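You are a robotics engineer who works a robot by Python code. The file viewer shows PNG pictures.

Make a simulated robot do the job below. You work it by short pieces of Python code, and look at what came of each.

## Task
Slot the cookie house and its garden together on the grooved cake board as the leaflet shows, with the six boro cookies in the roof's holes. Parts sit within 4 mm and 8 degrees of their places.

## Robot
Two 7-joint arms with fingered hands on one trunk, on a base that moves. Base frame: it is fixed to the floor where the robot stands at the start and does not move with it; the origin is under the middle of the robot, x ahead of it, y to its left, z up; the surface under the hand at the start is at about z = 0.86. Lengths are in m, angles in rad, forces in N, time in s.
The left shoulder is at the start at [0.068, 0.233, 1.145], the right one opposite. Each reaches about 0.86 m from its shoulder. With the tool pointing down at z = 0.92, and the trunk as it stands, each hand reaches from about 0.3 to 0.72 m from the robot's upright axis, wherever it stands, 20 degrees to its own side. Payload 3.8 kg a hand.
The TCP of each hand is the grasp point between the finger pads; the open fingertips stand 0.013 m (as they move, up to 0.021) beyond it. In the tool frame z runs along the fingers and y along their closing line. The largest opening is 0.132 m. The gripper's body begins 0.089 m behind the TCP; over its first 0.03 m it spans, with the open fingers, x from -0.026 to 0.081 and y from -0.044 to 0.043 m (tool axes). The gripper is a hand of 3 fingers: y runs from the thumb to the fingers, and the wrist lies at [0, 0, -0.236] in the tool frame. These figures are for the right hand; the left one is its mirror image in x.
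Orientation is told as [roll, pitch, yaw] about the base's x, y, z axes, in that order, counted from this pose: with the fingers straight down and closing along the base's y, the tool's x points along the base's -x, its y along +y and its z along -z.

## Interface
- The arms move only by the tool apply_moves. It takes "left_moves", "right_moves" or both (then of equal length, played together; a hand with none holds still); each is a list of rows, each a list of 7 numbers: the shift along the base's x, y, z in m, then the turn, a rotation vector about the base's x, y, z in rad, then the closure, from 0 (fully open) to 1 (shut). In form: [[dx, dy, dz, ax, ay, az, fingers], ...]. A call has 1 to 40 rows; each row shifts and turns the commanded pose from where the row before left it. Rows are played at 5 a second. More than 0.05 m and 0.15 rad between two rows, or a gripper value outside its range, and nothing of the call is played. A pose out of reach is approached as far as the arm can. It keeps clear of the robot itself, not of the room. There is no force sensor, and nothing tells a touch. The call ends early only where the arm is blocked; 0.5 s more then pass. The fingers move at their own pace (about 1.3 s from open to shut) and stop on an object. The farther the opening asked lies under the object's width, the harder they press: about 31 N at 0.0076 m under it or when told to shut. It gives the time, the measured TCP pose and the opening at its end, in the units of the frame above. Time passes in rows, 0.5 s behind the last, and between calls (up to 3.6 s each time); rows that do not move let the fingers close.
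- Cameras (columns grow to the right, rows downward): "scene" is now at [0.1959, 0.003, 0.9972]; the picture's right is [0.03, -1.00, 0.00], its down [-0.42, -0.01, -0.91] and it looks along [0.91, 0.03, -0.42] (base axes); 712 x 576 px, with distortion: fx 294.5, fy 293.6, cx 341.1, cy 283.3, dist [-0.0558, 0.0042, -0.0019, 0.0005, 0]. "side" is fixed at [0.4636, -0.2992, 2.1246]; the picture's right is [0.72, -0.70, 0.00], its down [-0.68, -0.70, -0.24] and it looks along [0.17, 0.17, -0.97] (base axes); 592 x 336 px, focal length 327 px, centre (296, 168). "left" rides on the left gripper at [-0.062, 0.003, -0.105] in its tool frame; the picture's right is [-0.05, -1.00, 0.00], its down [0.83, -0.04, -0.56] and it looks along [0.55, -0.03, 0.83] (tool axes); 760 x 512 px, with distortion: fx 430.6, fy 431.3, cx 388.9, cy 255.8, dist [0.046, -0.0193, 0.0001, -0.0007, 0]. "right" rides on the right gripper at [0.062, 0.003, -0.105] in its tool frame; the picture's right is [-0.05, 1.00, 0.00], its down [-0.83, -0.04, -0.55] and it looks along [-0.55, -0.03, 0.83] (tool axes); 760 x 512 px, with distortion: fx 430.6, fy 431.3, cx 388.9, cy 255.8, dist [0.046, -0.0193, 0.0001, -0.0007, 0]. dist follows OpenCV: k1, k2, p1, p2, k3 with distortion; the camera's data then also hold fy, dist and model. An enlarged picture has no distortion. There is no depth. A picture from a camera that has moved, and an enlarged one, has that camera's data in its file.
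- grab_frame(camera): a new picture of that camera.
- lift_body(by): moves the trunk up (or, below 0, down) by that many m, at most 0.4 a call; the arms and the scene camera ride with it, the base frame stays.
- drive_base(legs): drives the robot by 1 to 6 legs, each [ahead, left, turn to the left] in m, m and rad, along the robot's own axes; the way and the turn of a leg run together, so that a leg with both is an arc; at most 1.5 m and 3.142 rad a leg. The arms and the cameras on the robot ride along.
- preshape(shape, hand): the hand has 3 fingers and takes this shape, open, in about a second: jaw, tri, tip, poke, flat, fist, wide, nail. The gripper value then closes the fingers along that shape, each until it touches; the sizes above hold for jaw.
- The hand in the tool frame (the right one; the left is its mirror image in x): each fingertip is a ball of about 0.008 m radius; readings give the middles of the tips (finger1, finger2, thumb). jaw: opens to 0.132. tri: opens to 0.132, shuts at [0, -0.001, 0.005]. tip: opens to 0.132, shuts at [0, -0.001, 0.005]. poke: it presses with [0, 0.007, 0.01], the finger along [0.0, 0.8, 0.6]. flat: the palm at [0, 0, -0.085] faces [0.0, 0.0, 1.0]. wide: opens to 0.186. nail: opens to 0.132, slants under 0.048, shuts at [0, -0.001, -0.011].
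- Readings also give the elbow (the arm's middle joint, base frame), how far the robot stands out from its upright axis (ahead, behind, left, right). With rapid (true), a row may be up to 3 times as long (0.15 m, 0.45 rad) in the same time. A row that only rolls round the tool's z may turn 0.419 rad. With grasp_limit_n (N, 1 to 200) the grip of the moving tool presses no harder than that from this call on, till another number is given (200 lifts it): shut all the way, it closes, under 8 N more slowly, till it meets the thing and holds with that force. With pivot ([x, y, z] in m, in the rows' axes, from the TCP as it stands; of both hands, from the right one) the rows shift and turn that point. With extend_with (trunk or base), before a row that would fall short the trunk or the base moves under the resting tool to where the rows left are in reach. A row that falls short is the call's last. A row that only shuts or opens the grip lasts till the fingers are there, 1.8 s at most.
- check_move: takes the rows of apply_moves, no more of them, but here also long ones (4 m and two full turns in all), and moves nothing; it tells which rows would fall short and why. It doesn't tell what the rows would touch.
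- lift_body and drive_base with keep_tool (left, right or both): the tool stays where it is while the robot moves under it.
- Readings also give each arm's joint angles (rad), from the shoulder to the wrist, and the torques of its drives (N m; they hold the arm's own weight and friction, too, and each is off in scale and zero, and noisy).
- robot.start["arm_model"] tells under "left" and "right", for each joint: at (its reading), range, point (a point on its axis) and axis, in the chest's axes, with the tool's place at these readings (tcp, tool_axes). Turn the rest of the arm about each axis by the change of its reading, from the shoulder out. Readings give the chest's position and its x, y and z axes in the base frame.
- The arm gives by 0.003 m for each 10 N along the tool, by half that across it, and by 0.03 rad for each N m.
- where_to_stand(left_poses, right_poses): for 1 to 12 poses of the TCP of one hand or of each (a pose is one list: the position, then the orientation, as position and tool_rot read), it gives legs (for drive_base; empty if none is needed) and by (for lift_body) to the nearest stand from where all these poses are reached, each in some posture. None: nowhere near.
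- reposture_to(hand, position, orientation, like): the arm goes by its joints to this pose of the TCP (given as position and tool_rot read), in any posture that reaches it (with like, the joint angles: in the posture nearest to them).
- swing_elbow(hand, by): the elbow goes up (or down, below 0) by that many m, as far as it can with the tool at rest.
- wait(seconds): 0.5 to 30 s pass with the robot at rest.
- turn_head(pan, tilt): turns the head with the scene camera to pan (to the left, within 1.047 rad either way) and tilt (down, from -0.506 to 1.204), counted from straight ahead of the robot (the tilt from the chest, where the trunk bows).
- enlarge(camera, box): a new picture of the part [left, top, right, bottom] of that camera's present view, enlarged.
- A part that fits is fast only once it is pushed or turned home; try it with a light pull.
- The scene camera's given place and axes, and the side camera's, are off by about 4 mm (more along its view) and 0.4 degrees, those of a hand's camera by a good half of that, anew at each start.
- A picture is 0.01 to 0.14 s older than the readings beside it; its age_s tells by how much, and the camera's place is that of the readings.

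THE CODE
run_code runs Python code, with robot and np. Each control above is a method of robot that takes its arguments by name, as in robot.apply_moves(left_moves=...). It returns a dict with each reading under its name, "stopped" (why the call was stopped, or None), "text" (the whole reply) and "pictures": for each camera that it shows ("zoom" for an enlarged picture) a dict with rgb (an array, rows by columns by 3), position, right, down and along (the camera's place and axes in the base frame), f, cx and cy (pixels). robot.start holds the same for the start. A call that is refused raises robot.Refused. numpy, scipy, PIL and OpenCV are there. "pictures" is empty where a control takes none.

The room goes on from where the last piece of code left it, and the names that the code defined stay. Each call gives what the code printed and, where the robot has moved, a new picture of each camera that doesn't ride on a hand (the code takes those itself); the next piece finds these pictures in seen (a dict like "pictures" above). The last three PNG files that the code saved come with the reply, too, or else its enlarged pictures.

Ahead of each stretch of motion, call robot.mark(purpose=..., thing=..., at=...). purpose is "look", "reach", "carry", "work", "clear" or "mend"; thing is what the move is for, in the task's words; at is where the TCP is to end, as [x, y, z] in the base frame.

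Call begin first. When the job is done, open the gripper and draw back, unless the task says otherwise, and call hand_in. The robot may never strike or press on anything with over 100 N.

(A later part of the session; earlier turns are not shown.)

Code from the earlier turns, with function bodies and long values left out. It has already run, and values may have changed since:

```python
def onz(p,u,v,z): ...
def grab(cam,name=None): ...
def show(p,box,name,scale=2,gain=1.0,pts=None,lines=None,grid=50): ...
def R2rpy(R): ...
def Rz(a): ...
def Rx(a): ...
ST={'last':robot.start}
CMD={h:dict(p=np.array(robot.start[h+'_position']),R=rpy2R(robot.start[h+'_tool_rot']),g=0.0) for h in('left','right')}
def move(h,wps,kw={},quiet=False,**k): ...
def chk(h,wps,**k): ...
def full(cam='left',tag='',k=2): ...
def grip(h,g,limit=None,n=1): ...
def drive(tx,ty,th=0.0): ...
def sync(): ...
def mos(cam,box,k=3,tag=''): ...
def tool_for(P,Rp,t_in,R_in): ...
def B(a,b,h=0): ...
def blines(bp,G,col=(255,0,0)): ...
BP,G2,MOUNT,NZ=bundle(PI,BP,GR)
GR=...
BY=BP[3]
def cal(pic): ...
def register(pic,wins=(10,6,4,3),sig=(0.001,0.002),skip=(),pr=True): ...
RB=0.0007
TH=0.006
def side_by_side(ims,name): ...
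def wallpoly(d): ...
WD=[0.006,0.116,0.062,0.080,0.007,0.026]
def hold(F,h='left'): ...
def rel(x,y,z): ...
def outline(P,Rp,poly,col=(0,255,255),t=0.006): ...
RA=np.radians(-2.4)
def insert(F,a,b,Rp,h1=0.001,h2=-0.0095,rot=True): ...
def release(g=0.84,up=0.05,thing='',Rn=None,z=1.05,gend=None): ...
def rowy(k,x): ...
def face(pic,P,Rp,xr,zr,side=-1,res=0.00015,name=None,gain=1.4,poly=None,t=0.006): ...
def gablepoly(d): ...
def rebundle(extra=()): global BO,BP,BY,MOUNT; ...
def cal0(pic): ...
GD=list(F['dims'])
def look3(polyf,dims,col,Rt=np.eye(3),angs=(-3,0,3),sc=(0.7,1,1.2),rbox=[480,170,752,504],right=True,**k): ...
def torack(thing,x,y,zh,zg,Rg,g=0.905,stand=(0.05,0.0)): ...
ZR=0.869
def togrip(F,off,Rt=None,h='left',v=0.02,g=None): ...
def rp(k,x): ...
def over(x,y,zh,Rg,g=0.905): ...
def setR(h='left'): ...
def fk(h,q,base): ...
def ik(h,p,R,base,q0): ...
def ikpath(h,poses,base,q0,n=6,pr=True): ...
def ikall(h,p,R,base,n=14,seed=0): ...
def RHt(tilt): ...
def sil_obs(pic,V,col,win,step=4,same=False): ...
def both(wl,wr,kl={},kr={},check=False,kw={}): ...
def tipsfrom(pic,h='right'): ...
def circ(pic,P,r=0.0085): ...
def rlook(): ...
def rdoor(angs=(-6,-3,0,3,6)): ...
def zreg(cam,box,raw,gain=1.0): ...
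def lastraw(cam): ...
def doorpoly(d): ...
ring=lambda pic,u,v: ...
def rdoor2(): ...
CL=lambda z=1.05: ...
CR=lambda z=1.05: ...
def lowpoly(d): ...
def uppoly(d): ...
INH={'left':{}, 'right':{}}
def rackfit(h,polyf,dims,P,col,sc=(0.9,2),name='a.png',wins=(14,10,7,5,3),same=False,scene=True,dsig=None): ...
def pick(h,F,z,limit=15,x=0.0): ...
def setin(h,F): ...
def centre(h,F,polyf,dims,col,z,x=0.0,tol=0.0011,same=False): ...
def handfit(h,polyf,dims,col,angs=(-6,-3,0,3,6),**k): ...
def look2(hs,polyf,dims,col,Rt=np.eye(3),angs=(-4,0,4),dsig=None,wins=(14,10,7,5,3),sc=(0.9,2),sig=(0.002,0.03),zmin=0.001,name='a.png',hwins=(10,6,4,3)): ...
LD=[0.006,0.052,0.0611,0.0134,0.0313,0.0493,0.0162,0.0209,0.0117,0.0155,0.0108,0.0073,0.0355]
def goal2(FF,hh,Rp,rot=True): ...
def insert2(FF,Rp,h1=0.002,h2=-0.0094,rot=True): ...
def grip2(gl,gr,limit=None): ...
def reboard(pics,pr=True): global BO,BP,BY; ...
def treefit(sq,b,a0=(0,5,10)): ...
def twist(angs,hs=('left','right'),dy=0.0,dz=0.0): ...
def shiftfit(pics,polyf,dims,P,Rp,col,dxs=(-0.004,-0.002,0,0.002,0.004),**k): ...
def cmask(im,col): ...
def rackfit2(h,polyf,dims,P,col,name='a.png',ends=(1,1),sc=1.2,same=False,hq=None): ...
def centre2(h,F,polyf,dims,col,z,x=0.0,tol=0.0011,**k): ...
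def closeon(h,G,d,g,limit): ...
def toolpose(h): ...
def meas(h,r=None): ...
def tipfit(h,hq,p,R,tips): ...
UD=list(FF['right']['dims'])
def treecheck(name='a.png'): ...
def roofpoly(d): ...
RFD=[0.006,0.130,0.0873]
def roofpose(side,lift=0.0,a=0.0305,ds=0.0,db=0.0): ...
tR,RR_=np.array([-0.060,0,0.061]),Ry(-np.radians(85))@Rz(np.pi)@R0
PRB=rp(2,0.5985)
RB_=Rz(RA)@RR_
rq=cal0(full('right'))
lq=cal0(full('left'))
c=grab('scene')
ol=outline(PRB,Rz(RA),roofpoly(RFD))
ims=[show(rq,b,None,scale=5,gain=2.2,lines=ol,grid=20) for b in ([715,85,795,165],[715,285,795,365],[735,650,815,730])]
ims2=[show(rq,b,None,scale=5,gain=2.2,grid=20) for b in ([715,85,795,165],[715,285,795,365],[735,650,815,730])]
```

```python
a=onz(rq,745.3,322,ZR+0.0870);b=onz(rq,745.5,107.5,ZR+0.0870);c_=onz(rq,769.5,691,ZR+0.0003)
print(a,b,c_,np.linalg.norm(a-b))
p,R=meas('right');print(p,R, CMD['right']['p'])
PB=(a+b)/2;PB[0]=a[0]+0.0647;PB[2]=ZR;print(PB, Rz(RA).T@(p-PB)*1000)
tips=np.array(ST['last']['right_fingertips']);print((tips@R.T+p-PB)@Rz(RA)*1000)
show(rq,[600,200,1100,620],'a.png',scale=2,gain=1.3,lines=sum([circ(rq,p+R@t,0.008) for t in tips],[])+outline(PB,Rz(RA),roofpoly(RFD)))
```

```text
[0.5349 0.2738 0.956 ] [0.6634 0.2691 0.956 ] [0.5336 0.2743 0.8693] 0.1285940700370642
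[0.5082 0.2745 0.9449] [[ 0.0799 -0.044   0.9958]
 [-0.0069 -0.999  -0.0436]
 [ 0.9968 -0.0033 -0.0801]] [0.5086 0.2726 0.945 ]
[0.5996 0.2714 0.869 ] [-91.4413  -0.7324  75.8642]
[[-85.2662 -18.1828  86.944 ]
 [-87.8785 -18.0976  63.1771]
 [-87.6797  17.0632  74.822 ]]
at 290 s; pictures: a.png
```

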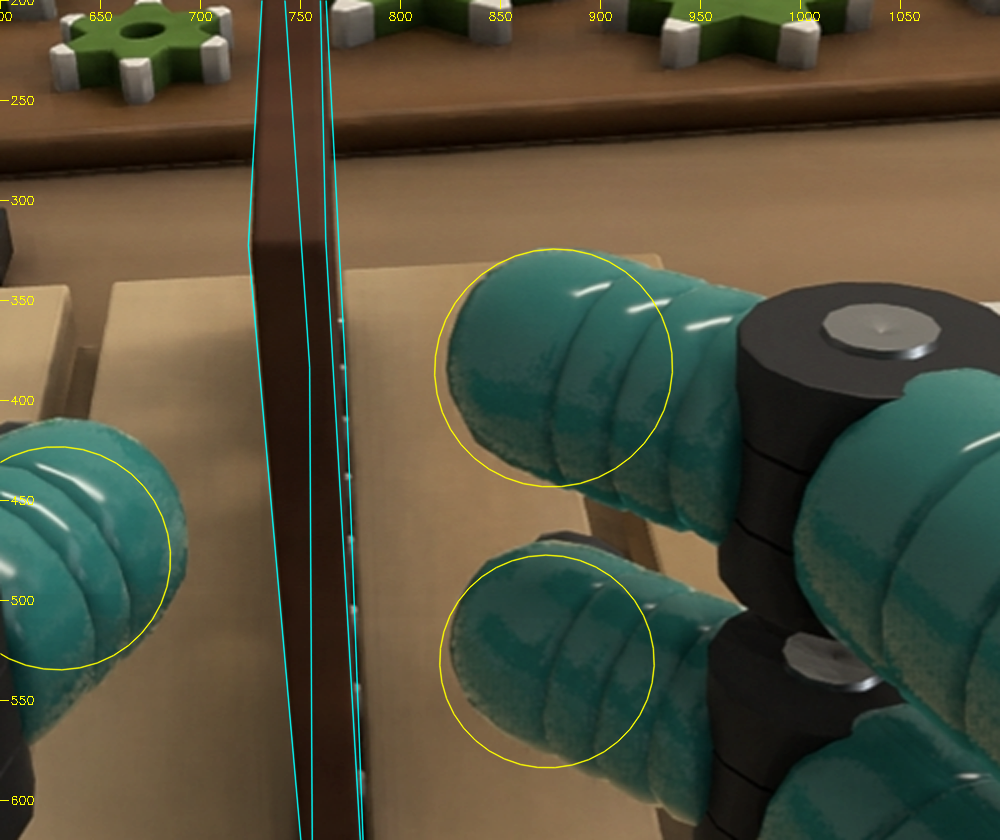

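```python
d=Rz(RA)@(np.array([-0.0605,0.0005,0.061])-Rz(RA).T@(p-PB))
robot.mark(purpose='reach',thing='second roof piece',at=(CMD['right']['p']+d).tolist())
r=move('right',[(CMD['right']['p']+d,None)],v=0.015,g=0.88)
rq=cal0(full('right'));p,R=meas('right');tips=np.array(r['right_fingertips']);print(Rz(RA).T@(p-PB)*1000,(tips@R.T+p-PB)@Rz(RA)*1000)
show(rq,[500,0,1100,900],'a.png',scale=1.2,gain=1.4,lines=sum([circ(rq,p+R@t,0.008) for t in tips],[])+outline(PB,Rz(RA),roofpoly(RFD)))
```

```text
t 291.7 stopped None base [-0.0599, 0.2413, -0.004]
right [0.5393 0.2723 0.9282] [-0.037, 1.489, 3.058] w 0.0162 err mm [-0.2 -0.2 -1.9] rot [ 0.003 -0.006 -0.005] elbow [0.3176, 0.0898, 1.1757] q [2.108, 0.253, -2.147, 1.71, 0.344, -1.676, -2.236]
[-59.8551  -0.443   59.4421] [[-53.735  -14.8096  70.7077]
 [-56.503  -15.8029  47.2522]
 [-54.9513  16.6448  58.7064]]
at 292 s; pictures: scene, side, a.png
```

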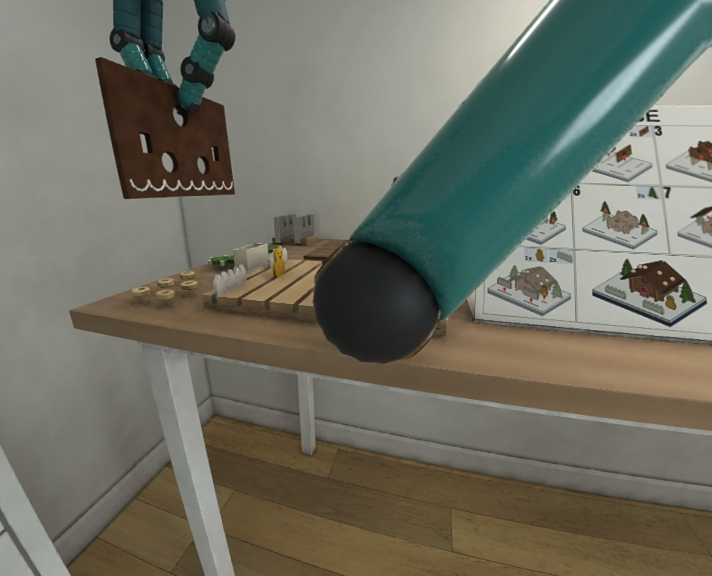

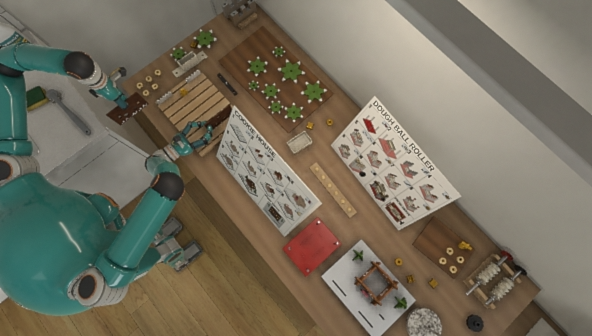

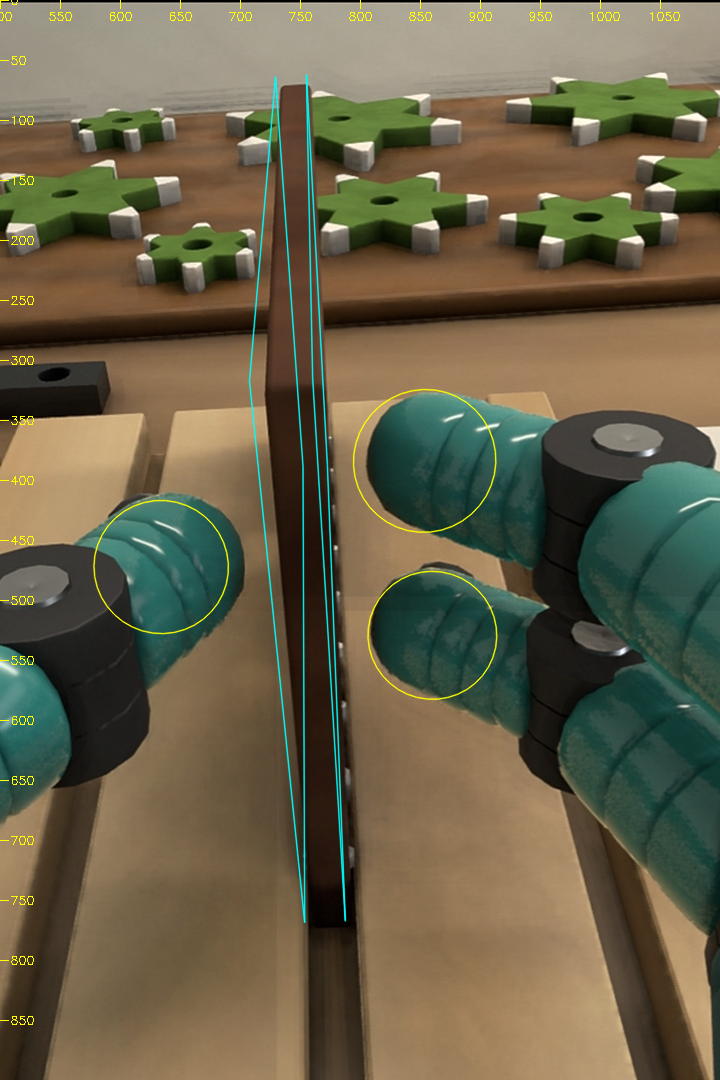

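```python
r=grip('right',1.0,25)
rq=cal0(full('right'));p,R=meas('right');tips=np.array(r['right_fingertips']);print(Rz(RA).T@(p-PB)*1000)
show(rq,[500,0,1100,900],'a.png',scale=1.2,gain=1.4,lines=sum([circ(rq,p+R@t,0.008) for t in tips],[])+outline(PB,Rz(RA),roofpoly(RFD)))
```

```text
t 292.8 stopped None base [-0.0599, 0.2413, -0.004]
right [0.5393 0.2722 0.9282] [-0.039, 1.487, 3.057] w 0.0019 err mm [-0.2 -0.3 -1.9] rot [ 0.003 -0.004 -0.004] elbow [0.3176, 0.0898, 1.1757] q [2.108, 0.253, -2.147, 1.71, 0.344, -1.676, -2.236]
[[0.0117, 0.0088, 0.0049], [-0.0118, 0.0094, 0.0047], [-0.0006, -0.0083, 0.0044]]
[-59.7909  -0.5465  59.4859]
at 293 s; pictures: scene, side, a.png
```

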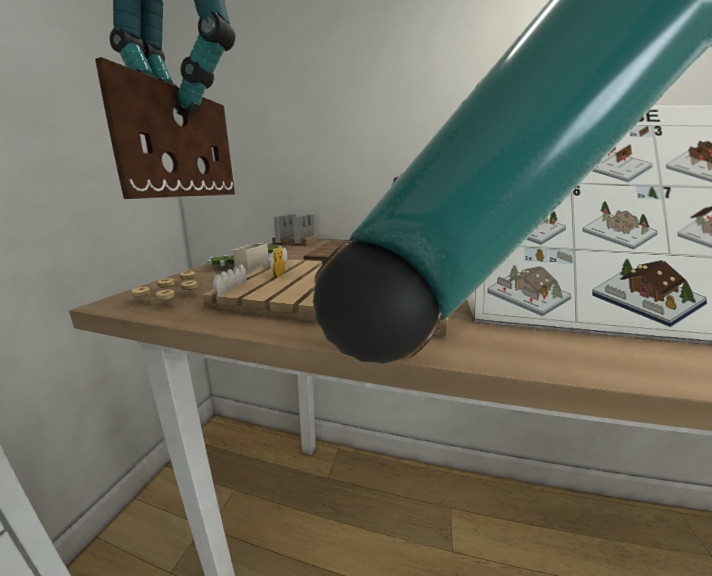

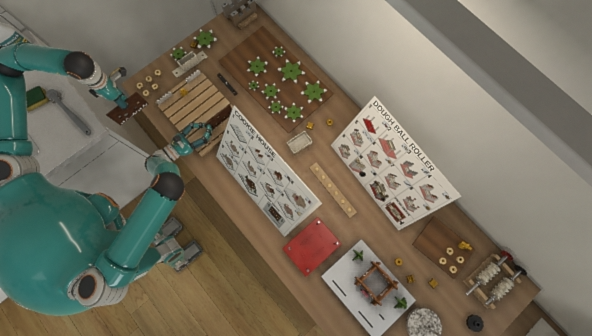

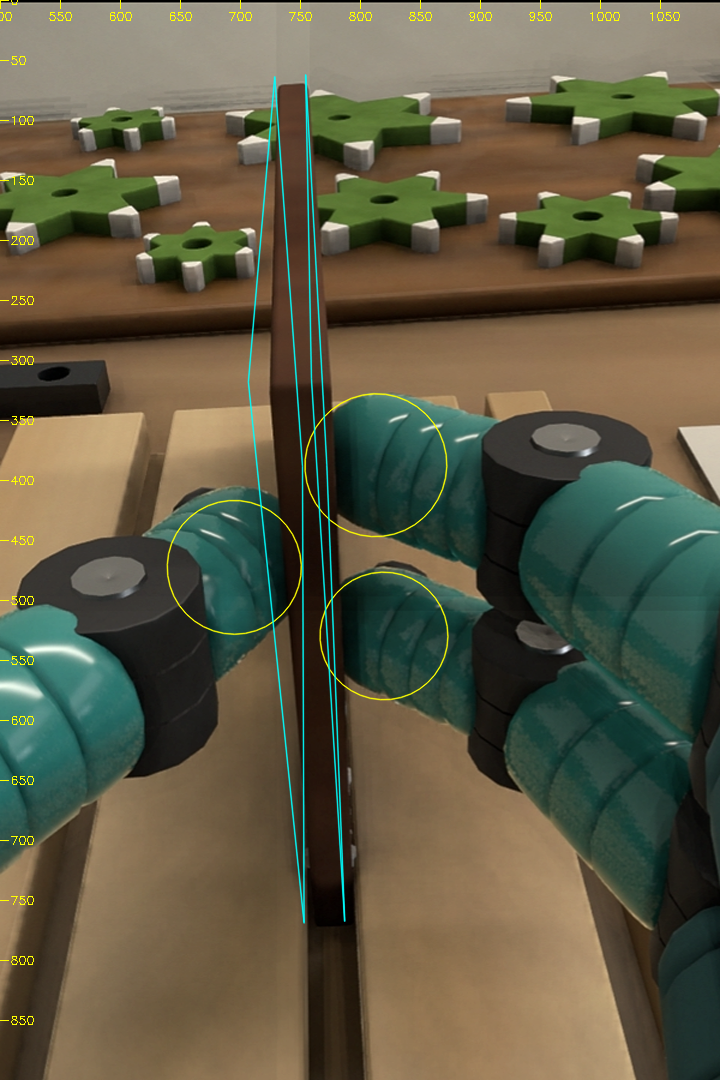

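```python
PB2=PB+np.array([0,-0.002,-0.0005]);setin('right',dict(P=PB2,R=Rz(RA)));print(INH['right'])
PLf,RLf=roofpose(+1);RRf=RLf@RR_
PRt,RRt=roofpose(-1);pl,Rl=tool_for(PRt,RRt,INH['left']['t'],INH['left']['R']);print('left final',pl,R2rpy(Rl));pr_,Rr_=tool_for(PLf,RLf,INH['right']['t'],INH['right']['R']);print('right final',pr_,R2rpy(Rr_))
p0=CMD['right']['p']
wr=[(p0+[0,0,0.035],None),(p0+[-0.01,0,0.10],None),((0.49,0.262,1.17),Rx(np.radians(30))@RB_),(rel(0.54,-0.06,1.22),RRf)]
wl=[(rel(0.44,0.22,1.12),None)]
_=both(wl,wr,dict(v=0.01),dict(v=0.035,w=0.12),check=True)
```

```text
{'t': array([-0.0547,  0.0015,  0.0647]), 'R': array([[ 0.0839, -0.0047,  0.9965],
       [-0.0034, -1.    , -0.0044],
       [ 0.9965, -0.003 , -0.0839]])}
left final [ 0.5944 -0.585   0.9738] [-0.9984 -0.004  -0.054 ]
right final [ 0.5294 -0.5492  0.9627] [-1.5136  0.5682  1.613 ]
14 every row is in reach
left fingertips at the last pose, as now bent (base frame): [[0.395, 0.467, 1.116], [0.371, 0.468, 1.115], [0.383, 0.452, 1.116]]
right fingertips at the last pose, as now bent (base frame): [[0.485, 0.164, 1.218], [0.485, 0.184, 1.205], [0.485, 0.183, 1.226]]
at 293 s; pictures: scene, side
```

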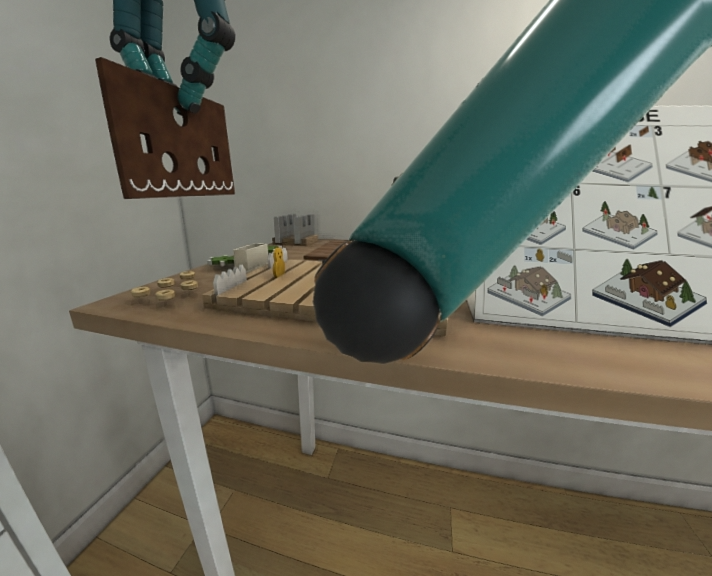

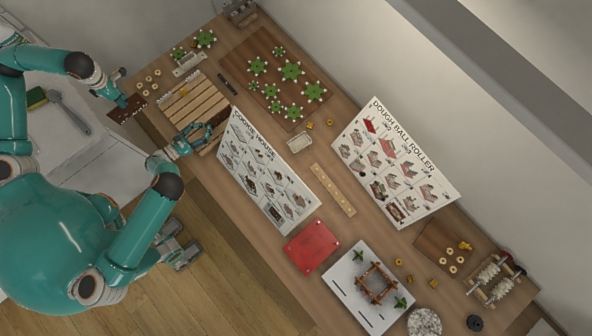

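```python
robot.mark(purpose='carry',thing='both roof pieces',at=rel(0.54,-0.06,1.22).tolist())
r=both(wl,wr,dict(v=0.006),dict(v=0.028,w=0.11))
rq=cal0(full('right'));p,R=meas('right')
Pn,Rn=p+R@INH['right']['t'],R@INH['right']['R']
show(rq,[400,0,1200,1000],'a.png',scale=1.0,gain=1.4,lines=outline(Pn,Rn,roofpoly(RFD)))
```

```text
t 296.5 stopped None base [-0.06, 0.2414, -0.004]
left [0.3815 0.4611 1.1208] [-0.003, -0.004, -0.042] w 0.0021 err mm [0.5 1.6 0.8] rot [-0.003 -0.004 -0.   ] elbow [0.2214, 0.6955, 1.2598] q [2.121, 1.326, -1.176, 1.813, -1.133, 1.85, -0.562]
right [0.4789 0.1798 1.2186] [-1.51, 0.568, 1.614] w 0.002 err mm [-1.   0.7 -1.4] rot [ 0.005  0.004 -0.006] elbow [0.2582, -0.1084, 1.3121] q [2.407, 0.997, -1.606, 2.321, 0.529, -1.679, -1.803]
at 296 s; pictures: scene, side, a.png
```

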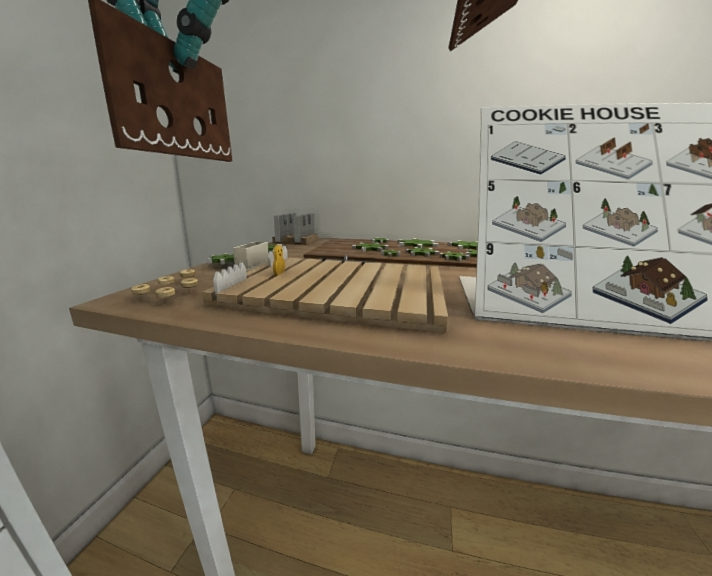

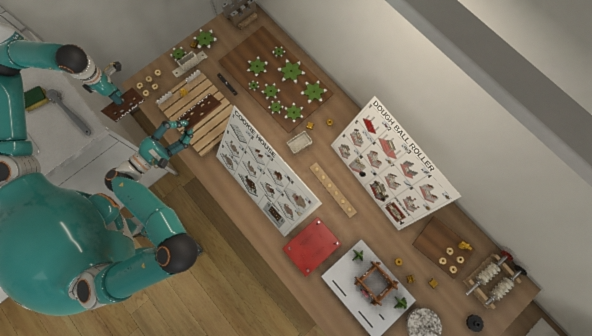

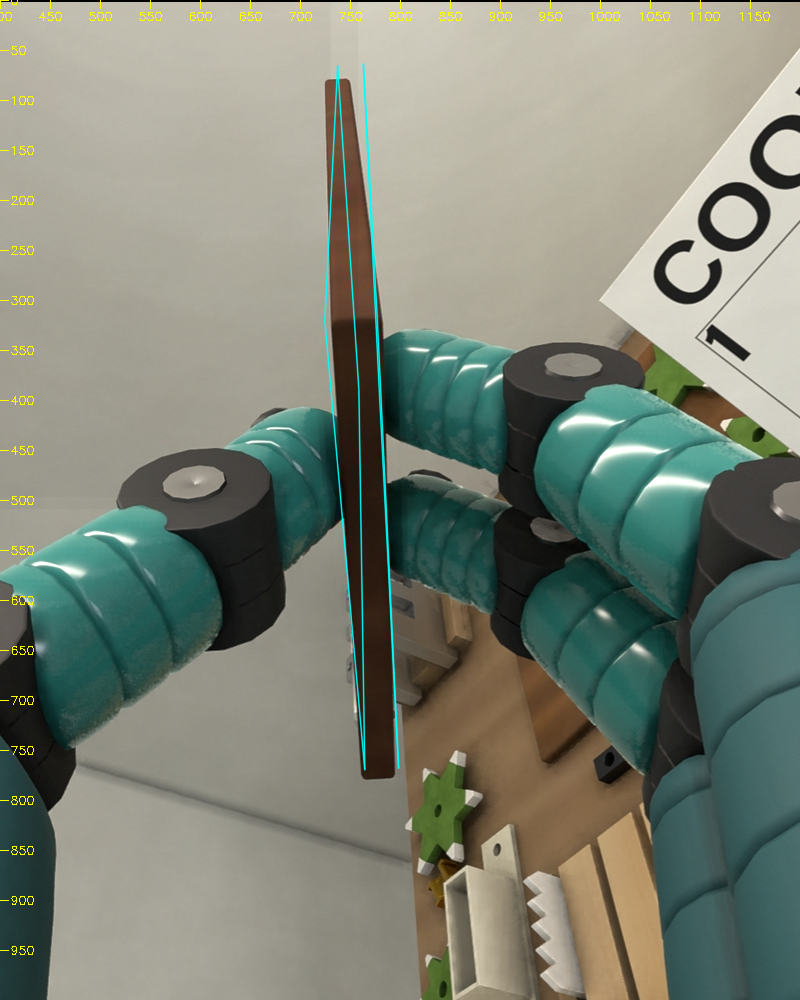

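```python
robot.mark(purpose='carry',thing='both roof pieces',at=[0.39,-0.34,1.12])
r=drive(-0.05,-0.56,0.0);sync()
print(CMD)
```

```text
t 304.0 stopped None base [-0.0489, -0.5586, -0.003]
left [ 0.3926 -0.3434  1.1197] [-0.003, -0.006, -0.042] w 0.0012 err mm [ 0.7 -3.4 -0.3] rot [-0.003 -0.006 -0.001] elbow [0.228, -0.11, 1.2611] q [2.122, 1.326, -1.175, 1.813, -1.133, 1.852, -0.562]
right [ 0.4903 -0.6242  1.2181] [-1.51, 0.57, 1.611] w 0.002 err mm [-0.7 -3.9 -1.9] rot [ 0.003  0.004 -0.01 ] elbow [0.2661, -0.9139, 1.3137] q [2.409, 0.997, -1.606, 2.321, 0.529, -1.679, -1.805]
{'left': {'p': array([ 0.3926, -0.3437,  1.1206]), 'R': array([[-0.9992,  0.0409,  0.    ],
       [ 0.0409,  0.9992,  0.    ],
       [ 0.    ,  0.    , -1.    ]]), 'g': 1.0}, 'right': {'p': array([ 0.4877, -0.6227,  1.2184]), 'R': array([[ 0.0398, -0.0307,  0.9987],
       [-0.8395, -0.5431,  0.0167],
       [ 0.5419, -0.8391, -0.0474]]), 'g': 1.0}}
at 304 s; pictures: scene, side
```

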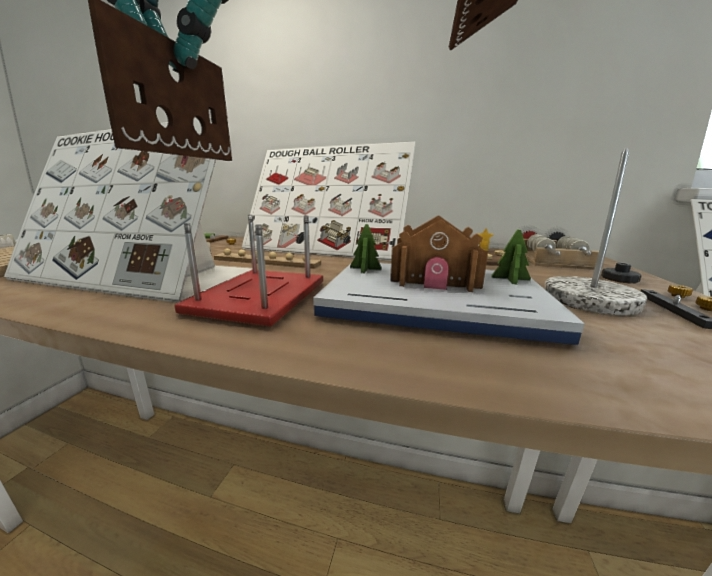

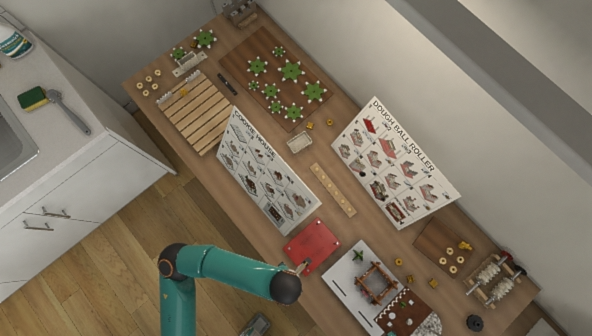

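```python
print('UD',UD,'LD',LD,'WD',WD)
PRt,RRt=roofpose(-1,lift=0.024);pl,Rl=tool_for(PRt,RRt,INH['left']['t'],INH['left']['R']);print(pl)
wl=[((0.50,-0.48,1.105),Rl),(pl+[-0.01,0.01,0.06],None),(pl,None)]
_=chk('left',wl,v=0.035,w=0.12)
sq=register(mos('scene',[300,130,600,360],5),sig=(0.002,0.002))
show(sq,[0,0,*sq['rgb'].shape[1::-1]],'a.png',scale=0.8,gain=1.2,lines=blines(BP,GR)+outline(*roofpose(-1),roofpoly(RFD))+outline(*roofpose(1),roofpoly(RFD)),grid=100)
```

```text
UD [np.float64(0.005999804070711977), np.float64(0.051999985233482995), np.float64(0.07152338568334332), np.float64(0.0038485824159763477), np.float64(0.022081173987157254), np.float64(0.04003719849407938), np.float64(0.01583914786939311), np.float64(0.02089132169934707), np.float64(0.011873096919202734), np.float64(0.015921806600954887), np.float64(0.00210840228800877), np.float64(0.007353994944829433), np.float64(0.02660681749285234)] LD [0.006, 0.052, 0.0611, 0.0134, 0.0313, 0.0493, 0.0162, 0.0209, 0.0117, 0.0155, 0.0108, 0.0073, 0.0355] WD [0.006, 0.116, 0.062, 0.08, 0.007, 0.026]
[ 0.5937 -0.598   0.994 ]
17 every row is in reach
left fingertips at the last pose, as now bent (base frame): [[0.606, -0.598, 0.985], [0.582, -0.598, 0.984], [0.593, -0.607, 0.999]]
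reg scene [0.3 0.1 0.1 0.1 0.1 0.1] 242 0.06
at 304 s; pictures: scene, side, a.png
```

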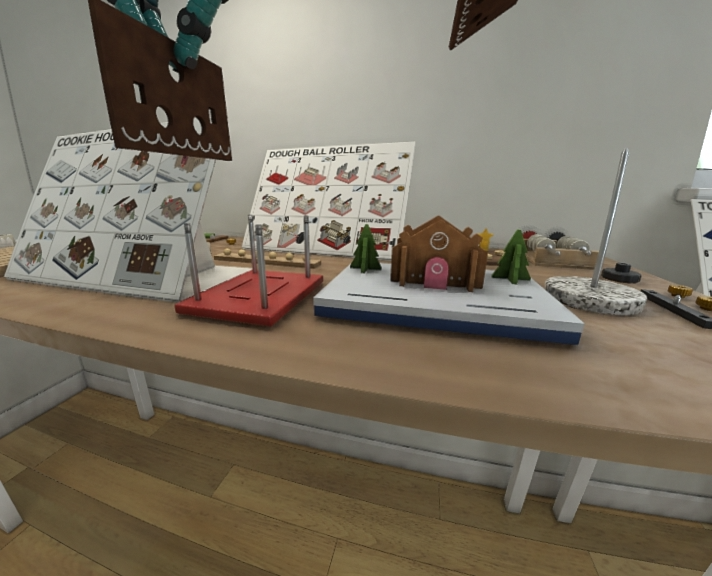

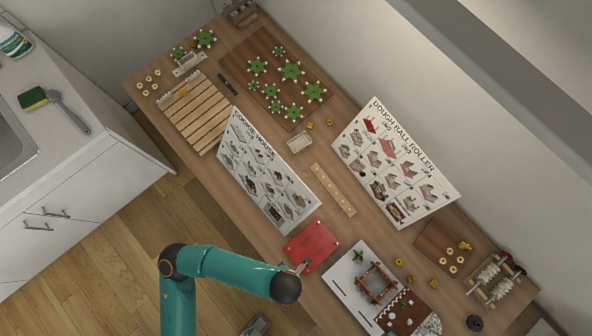

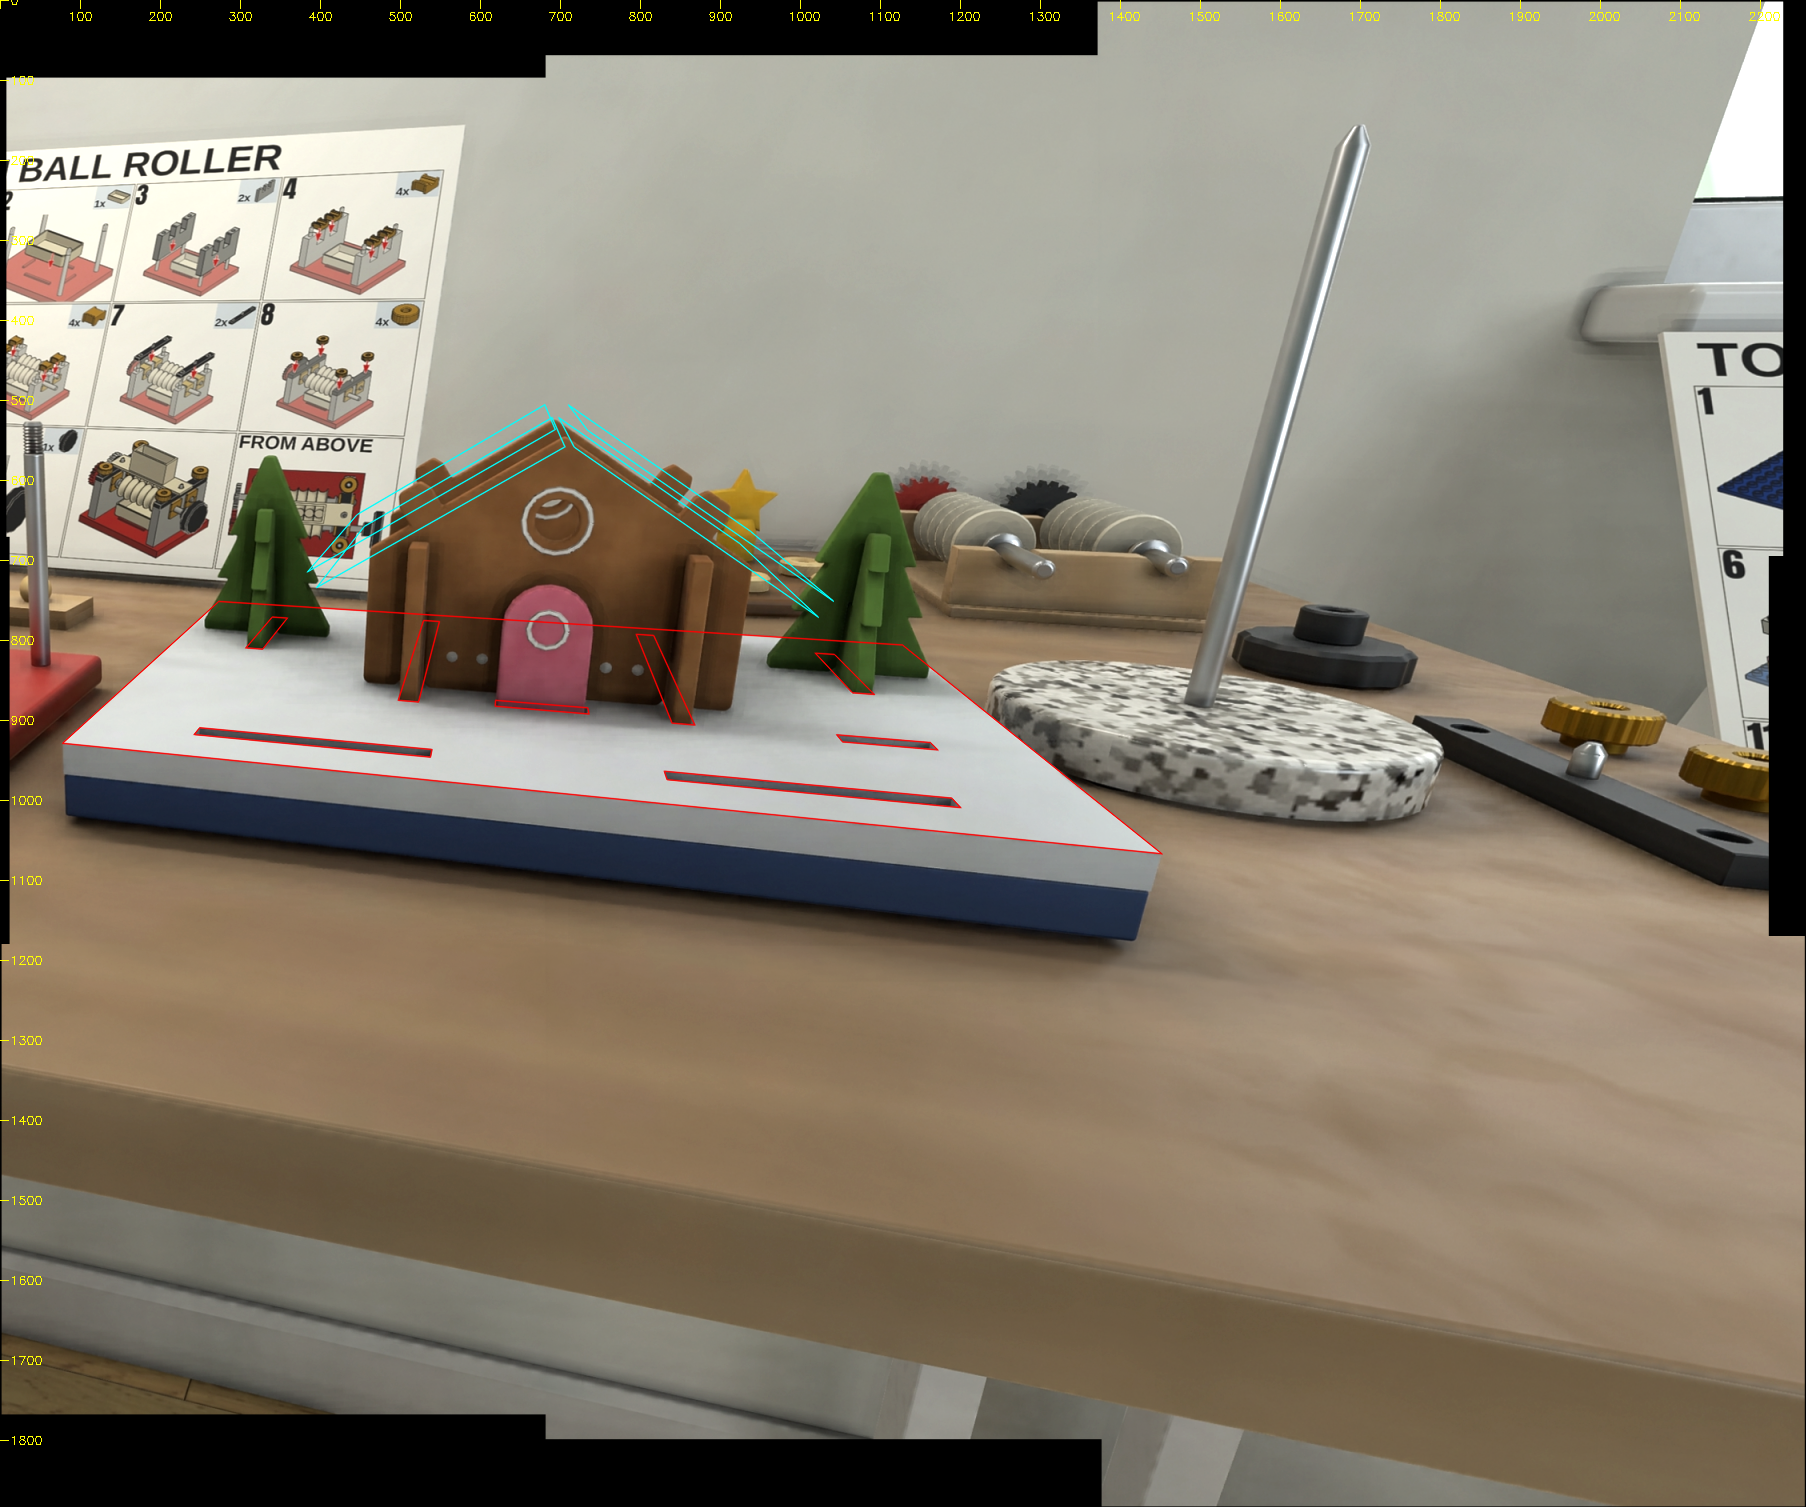

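```python
robot.mark(purpose='carry',thing='first roof piece',at=pl.tolist())
r=move('left',wl,v=0.03,w=0.12)
p,R=meas('left');Pn,Rn=p+R@INH['left']['t'],R@INH['left']['R']
sq=register(mos('scene',[305,140,590,352],5),sig=(0.002,0.002));hq=cal(full('left'));rq=cal(full('right'))
ol=outline(Pn,Rn,roofpoly(RFD))
show(sq,[200,100,1300,900],'a.png',scale=1.1,gain=1.3,lines=ol,grid=100)
show(hq,[0,0,1488,1005],'b.png',scale=0.8,gain=1.3,lines=ol+blines(BP,GR),grid=100)
show(rq,[0,0,1488,1005],'c.png',scale=0.8,gain=1.3,lines=ol+blines(BP,GR),grid=100)
```

```text
t 308.0 stopped None base [-0.049, -0.5588, -0.003]
left [ 0.5935 -0.5985  0.9938] [-1.0, -0.005, -0.05] w 0.0012 err mm [-0.2 -0.5 -0.2] rot [-0.002 -0.001  0.004] elbow [0.3372, -0.2661, 1.1066] q [1.709, 0.632, -1.031, 0.853, -0.873, 1.19, -1.22]
reg scene [ 0.1  0.1  0.2  0.1 -0.1 -0. ] 237 0.06
at 308 s; pictures: scene, side, a.png, b.png, c.png
```

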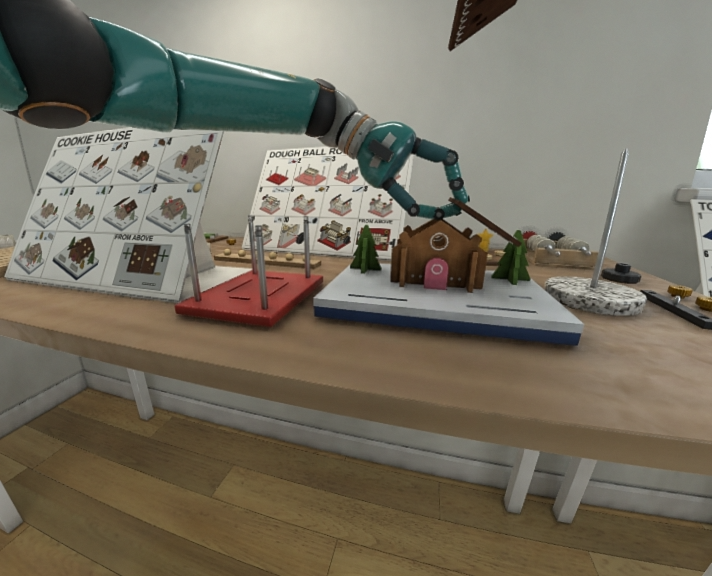

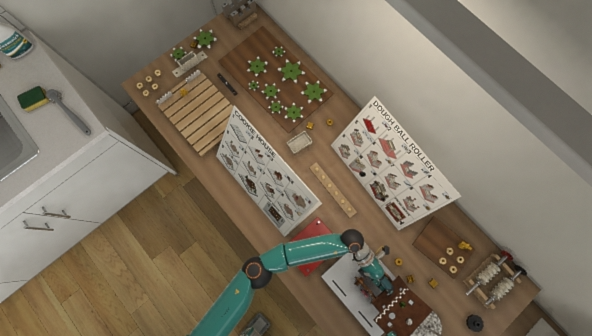

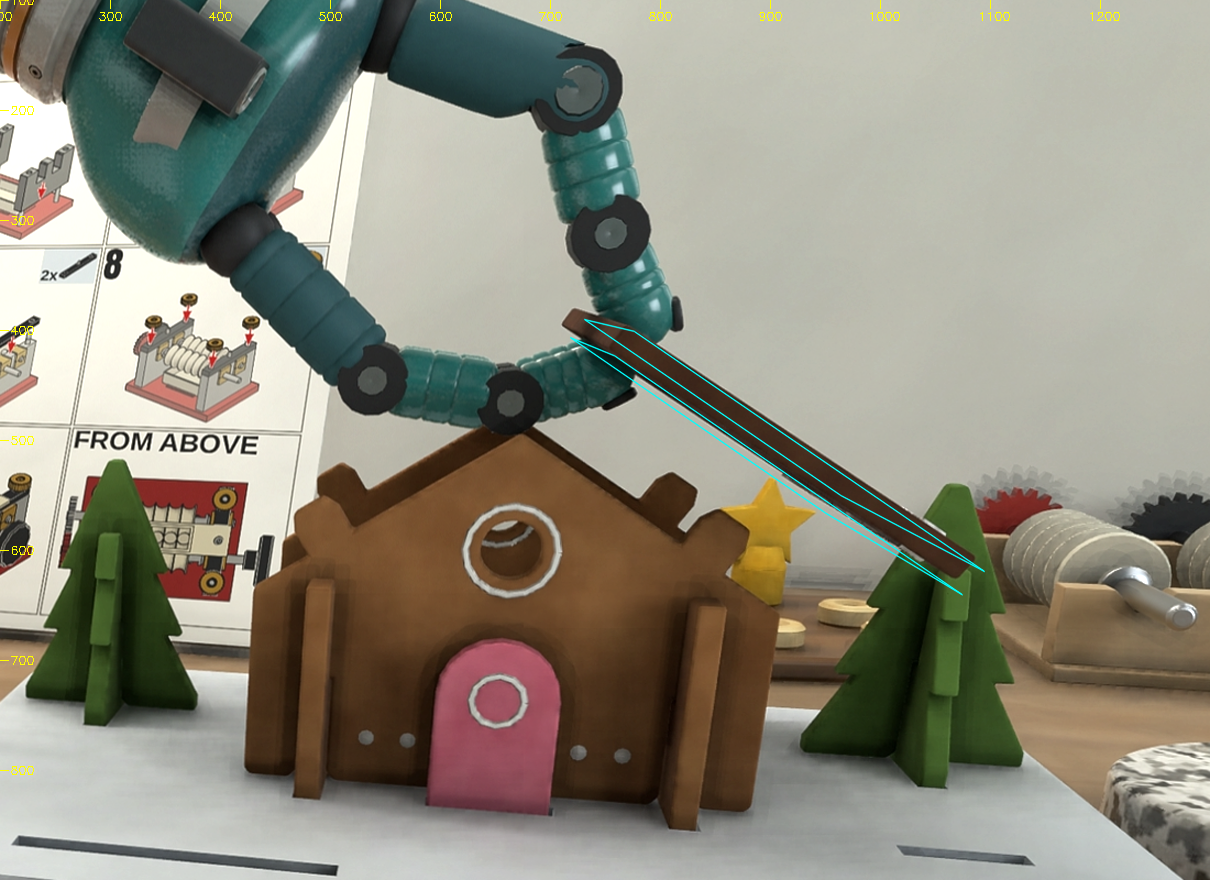

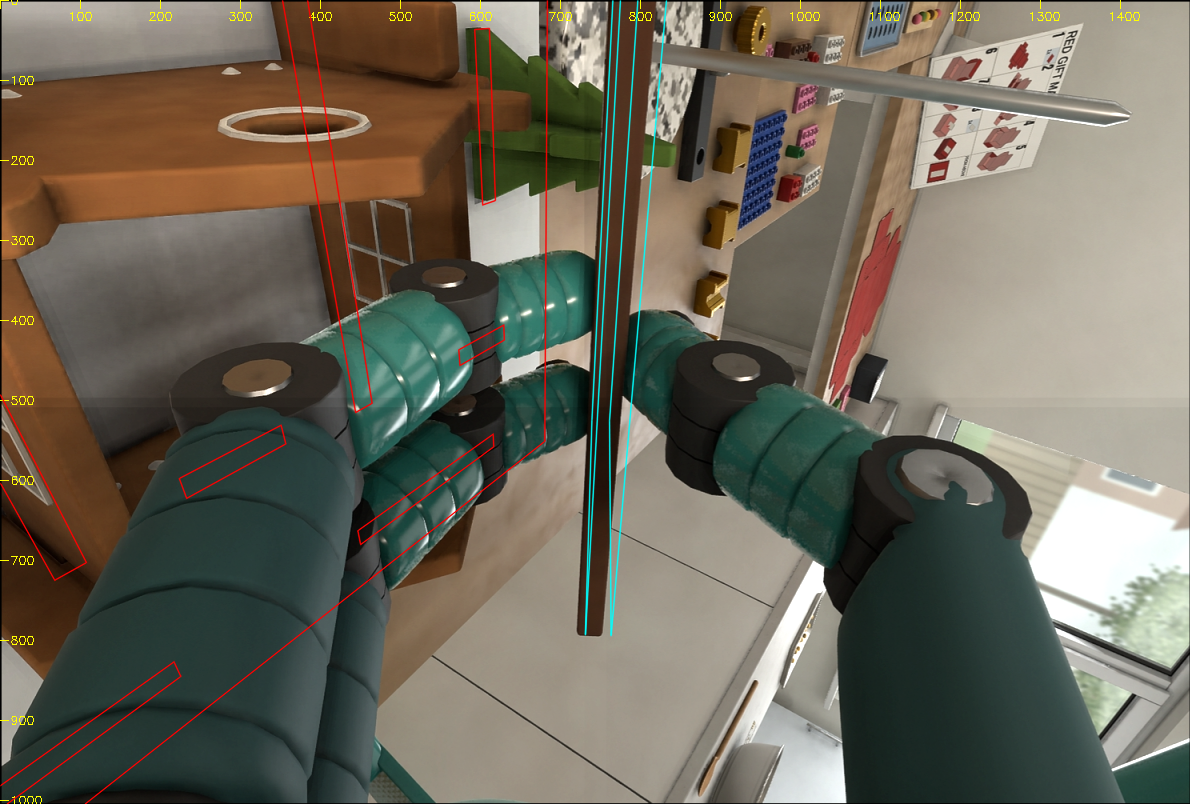

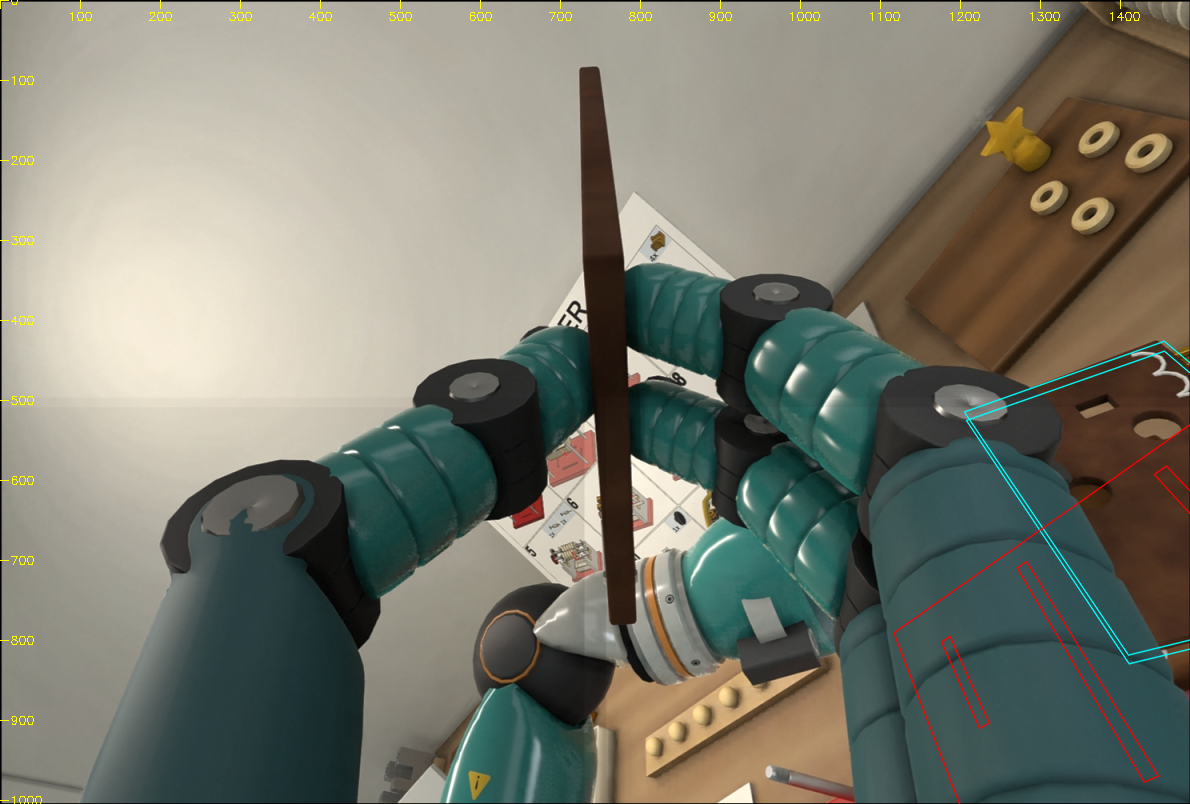

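```python
print(RB,TH)
RGb=Rz(BY+np.pi/2)
def house():
    return [(B(-0.0091,0.00025,0),RGb,gablepoly(GD)),(B(0.07015,0.0009,0),RGb,gablepoly(GD)),(B(0.03,0.043,-0.01),Rz(BY),wallpoly(WD)),(B(0.03,-0.043,-0.01),Rz(BY),wallpoly(WD))]
def hlines(k=(0,1,2,3)): return sum([outline(*house()[i],col=(255,255,0)) for i in k],[])
show(hq,[0,0,900,800],'a.png',scale=1.4,gain=1.2,lines=hlines((0,1))+blines(BP,{'out':GR['out'],'tr':GR['tr']}),grid=100)
show(sq,[380,420,950,880],'b.png',scale=2,gain=1.4,lines=hlines((0,1)),grid=100)
```

```text
0.0007 0.006
at 308 s; pictures: a.png, b.png
```

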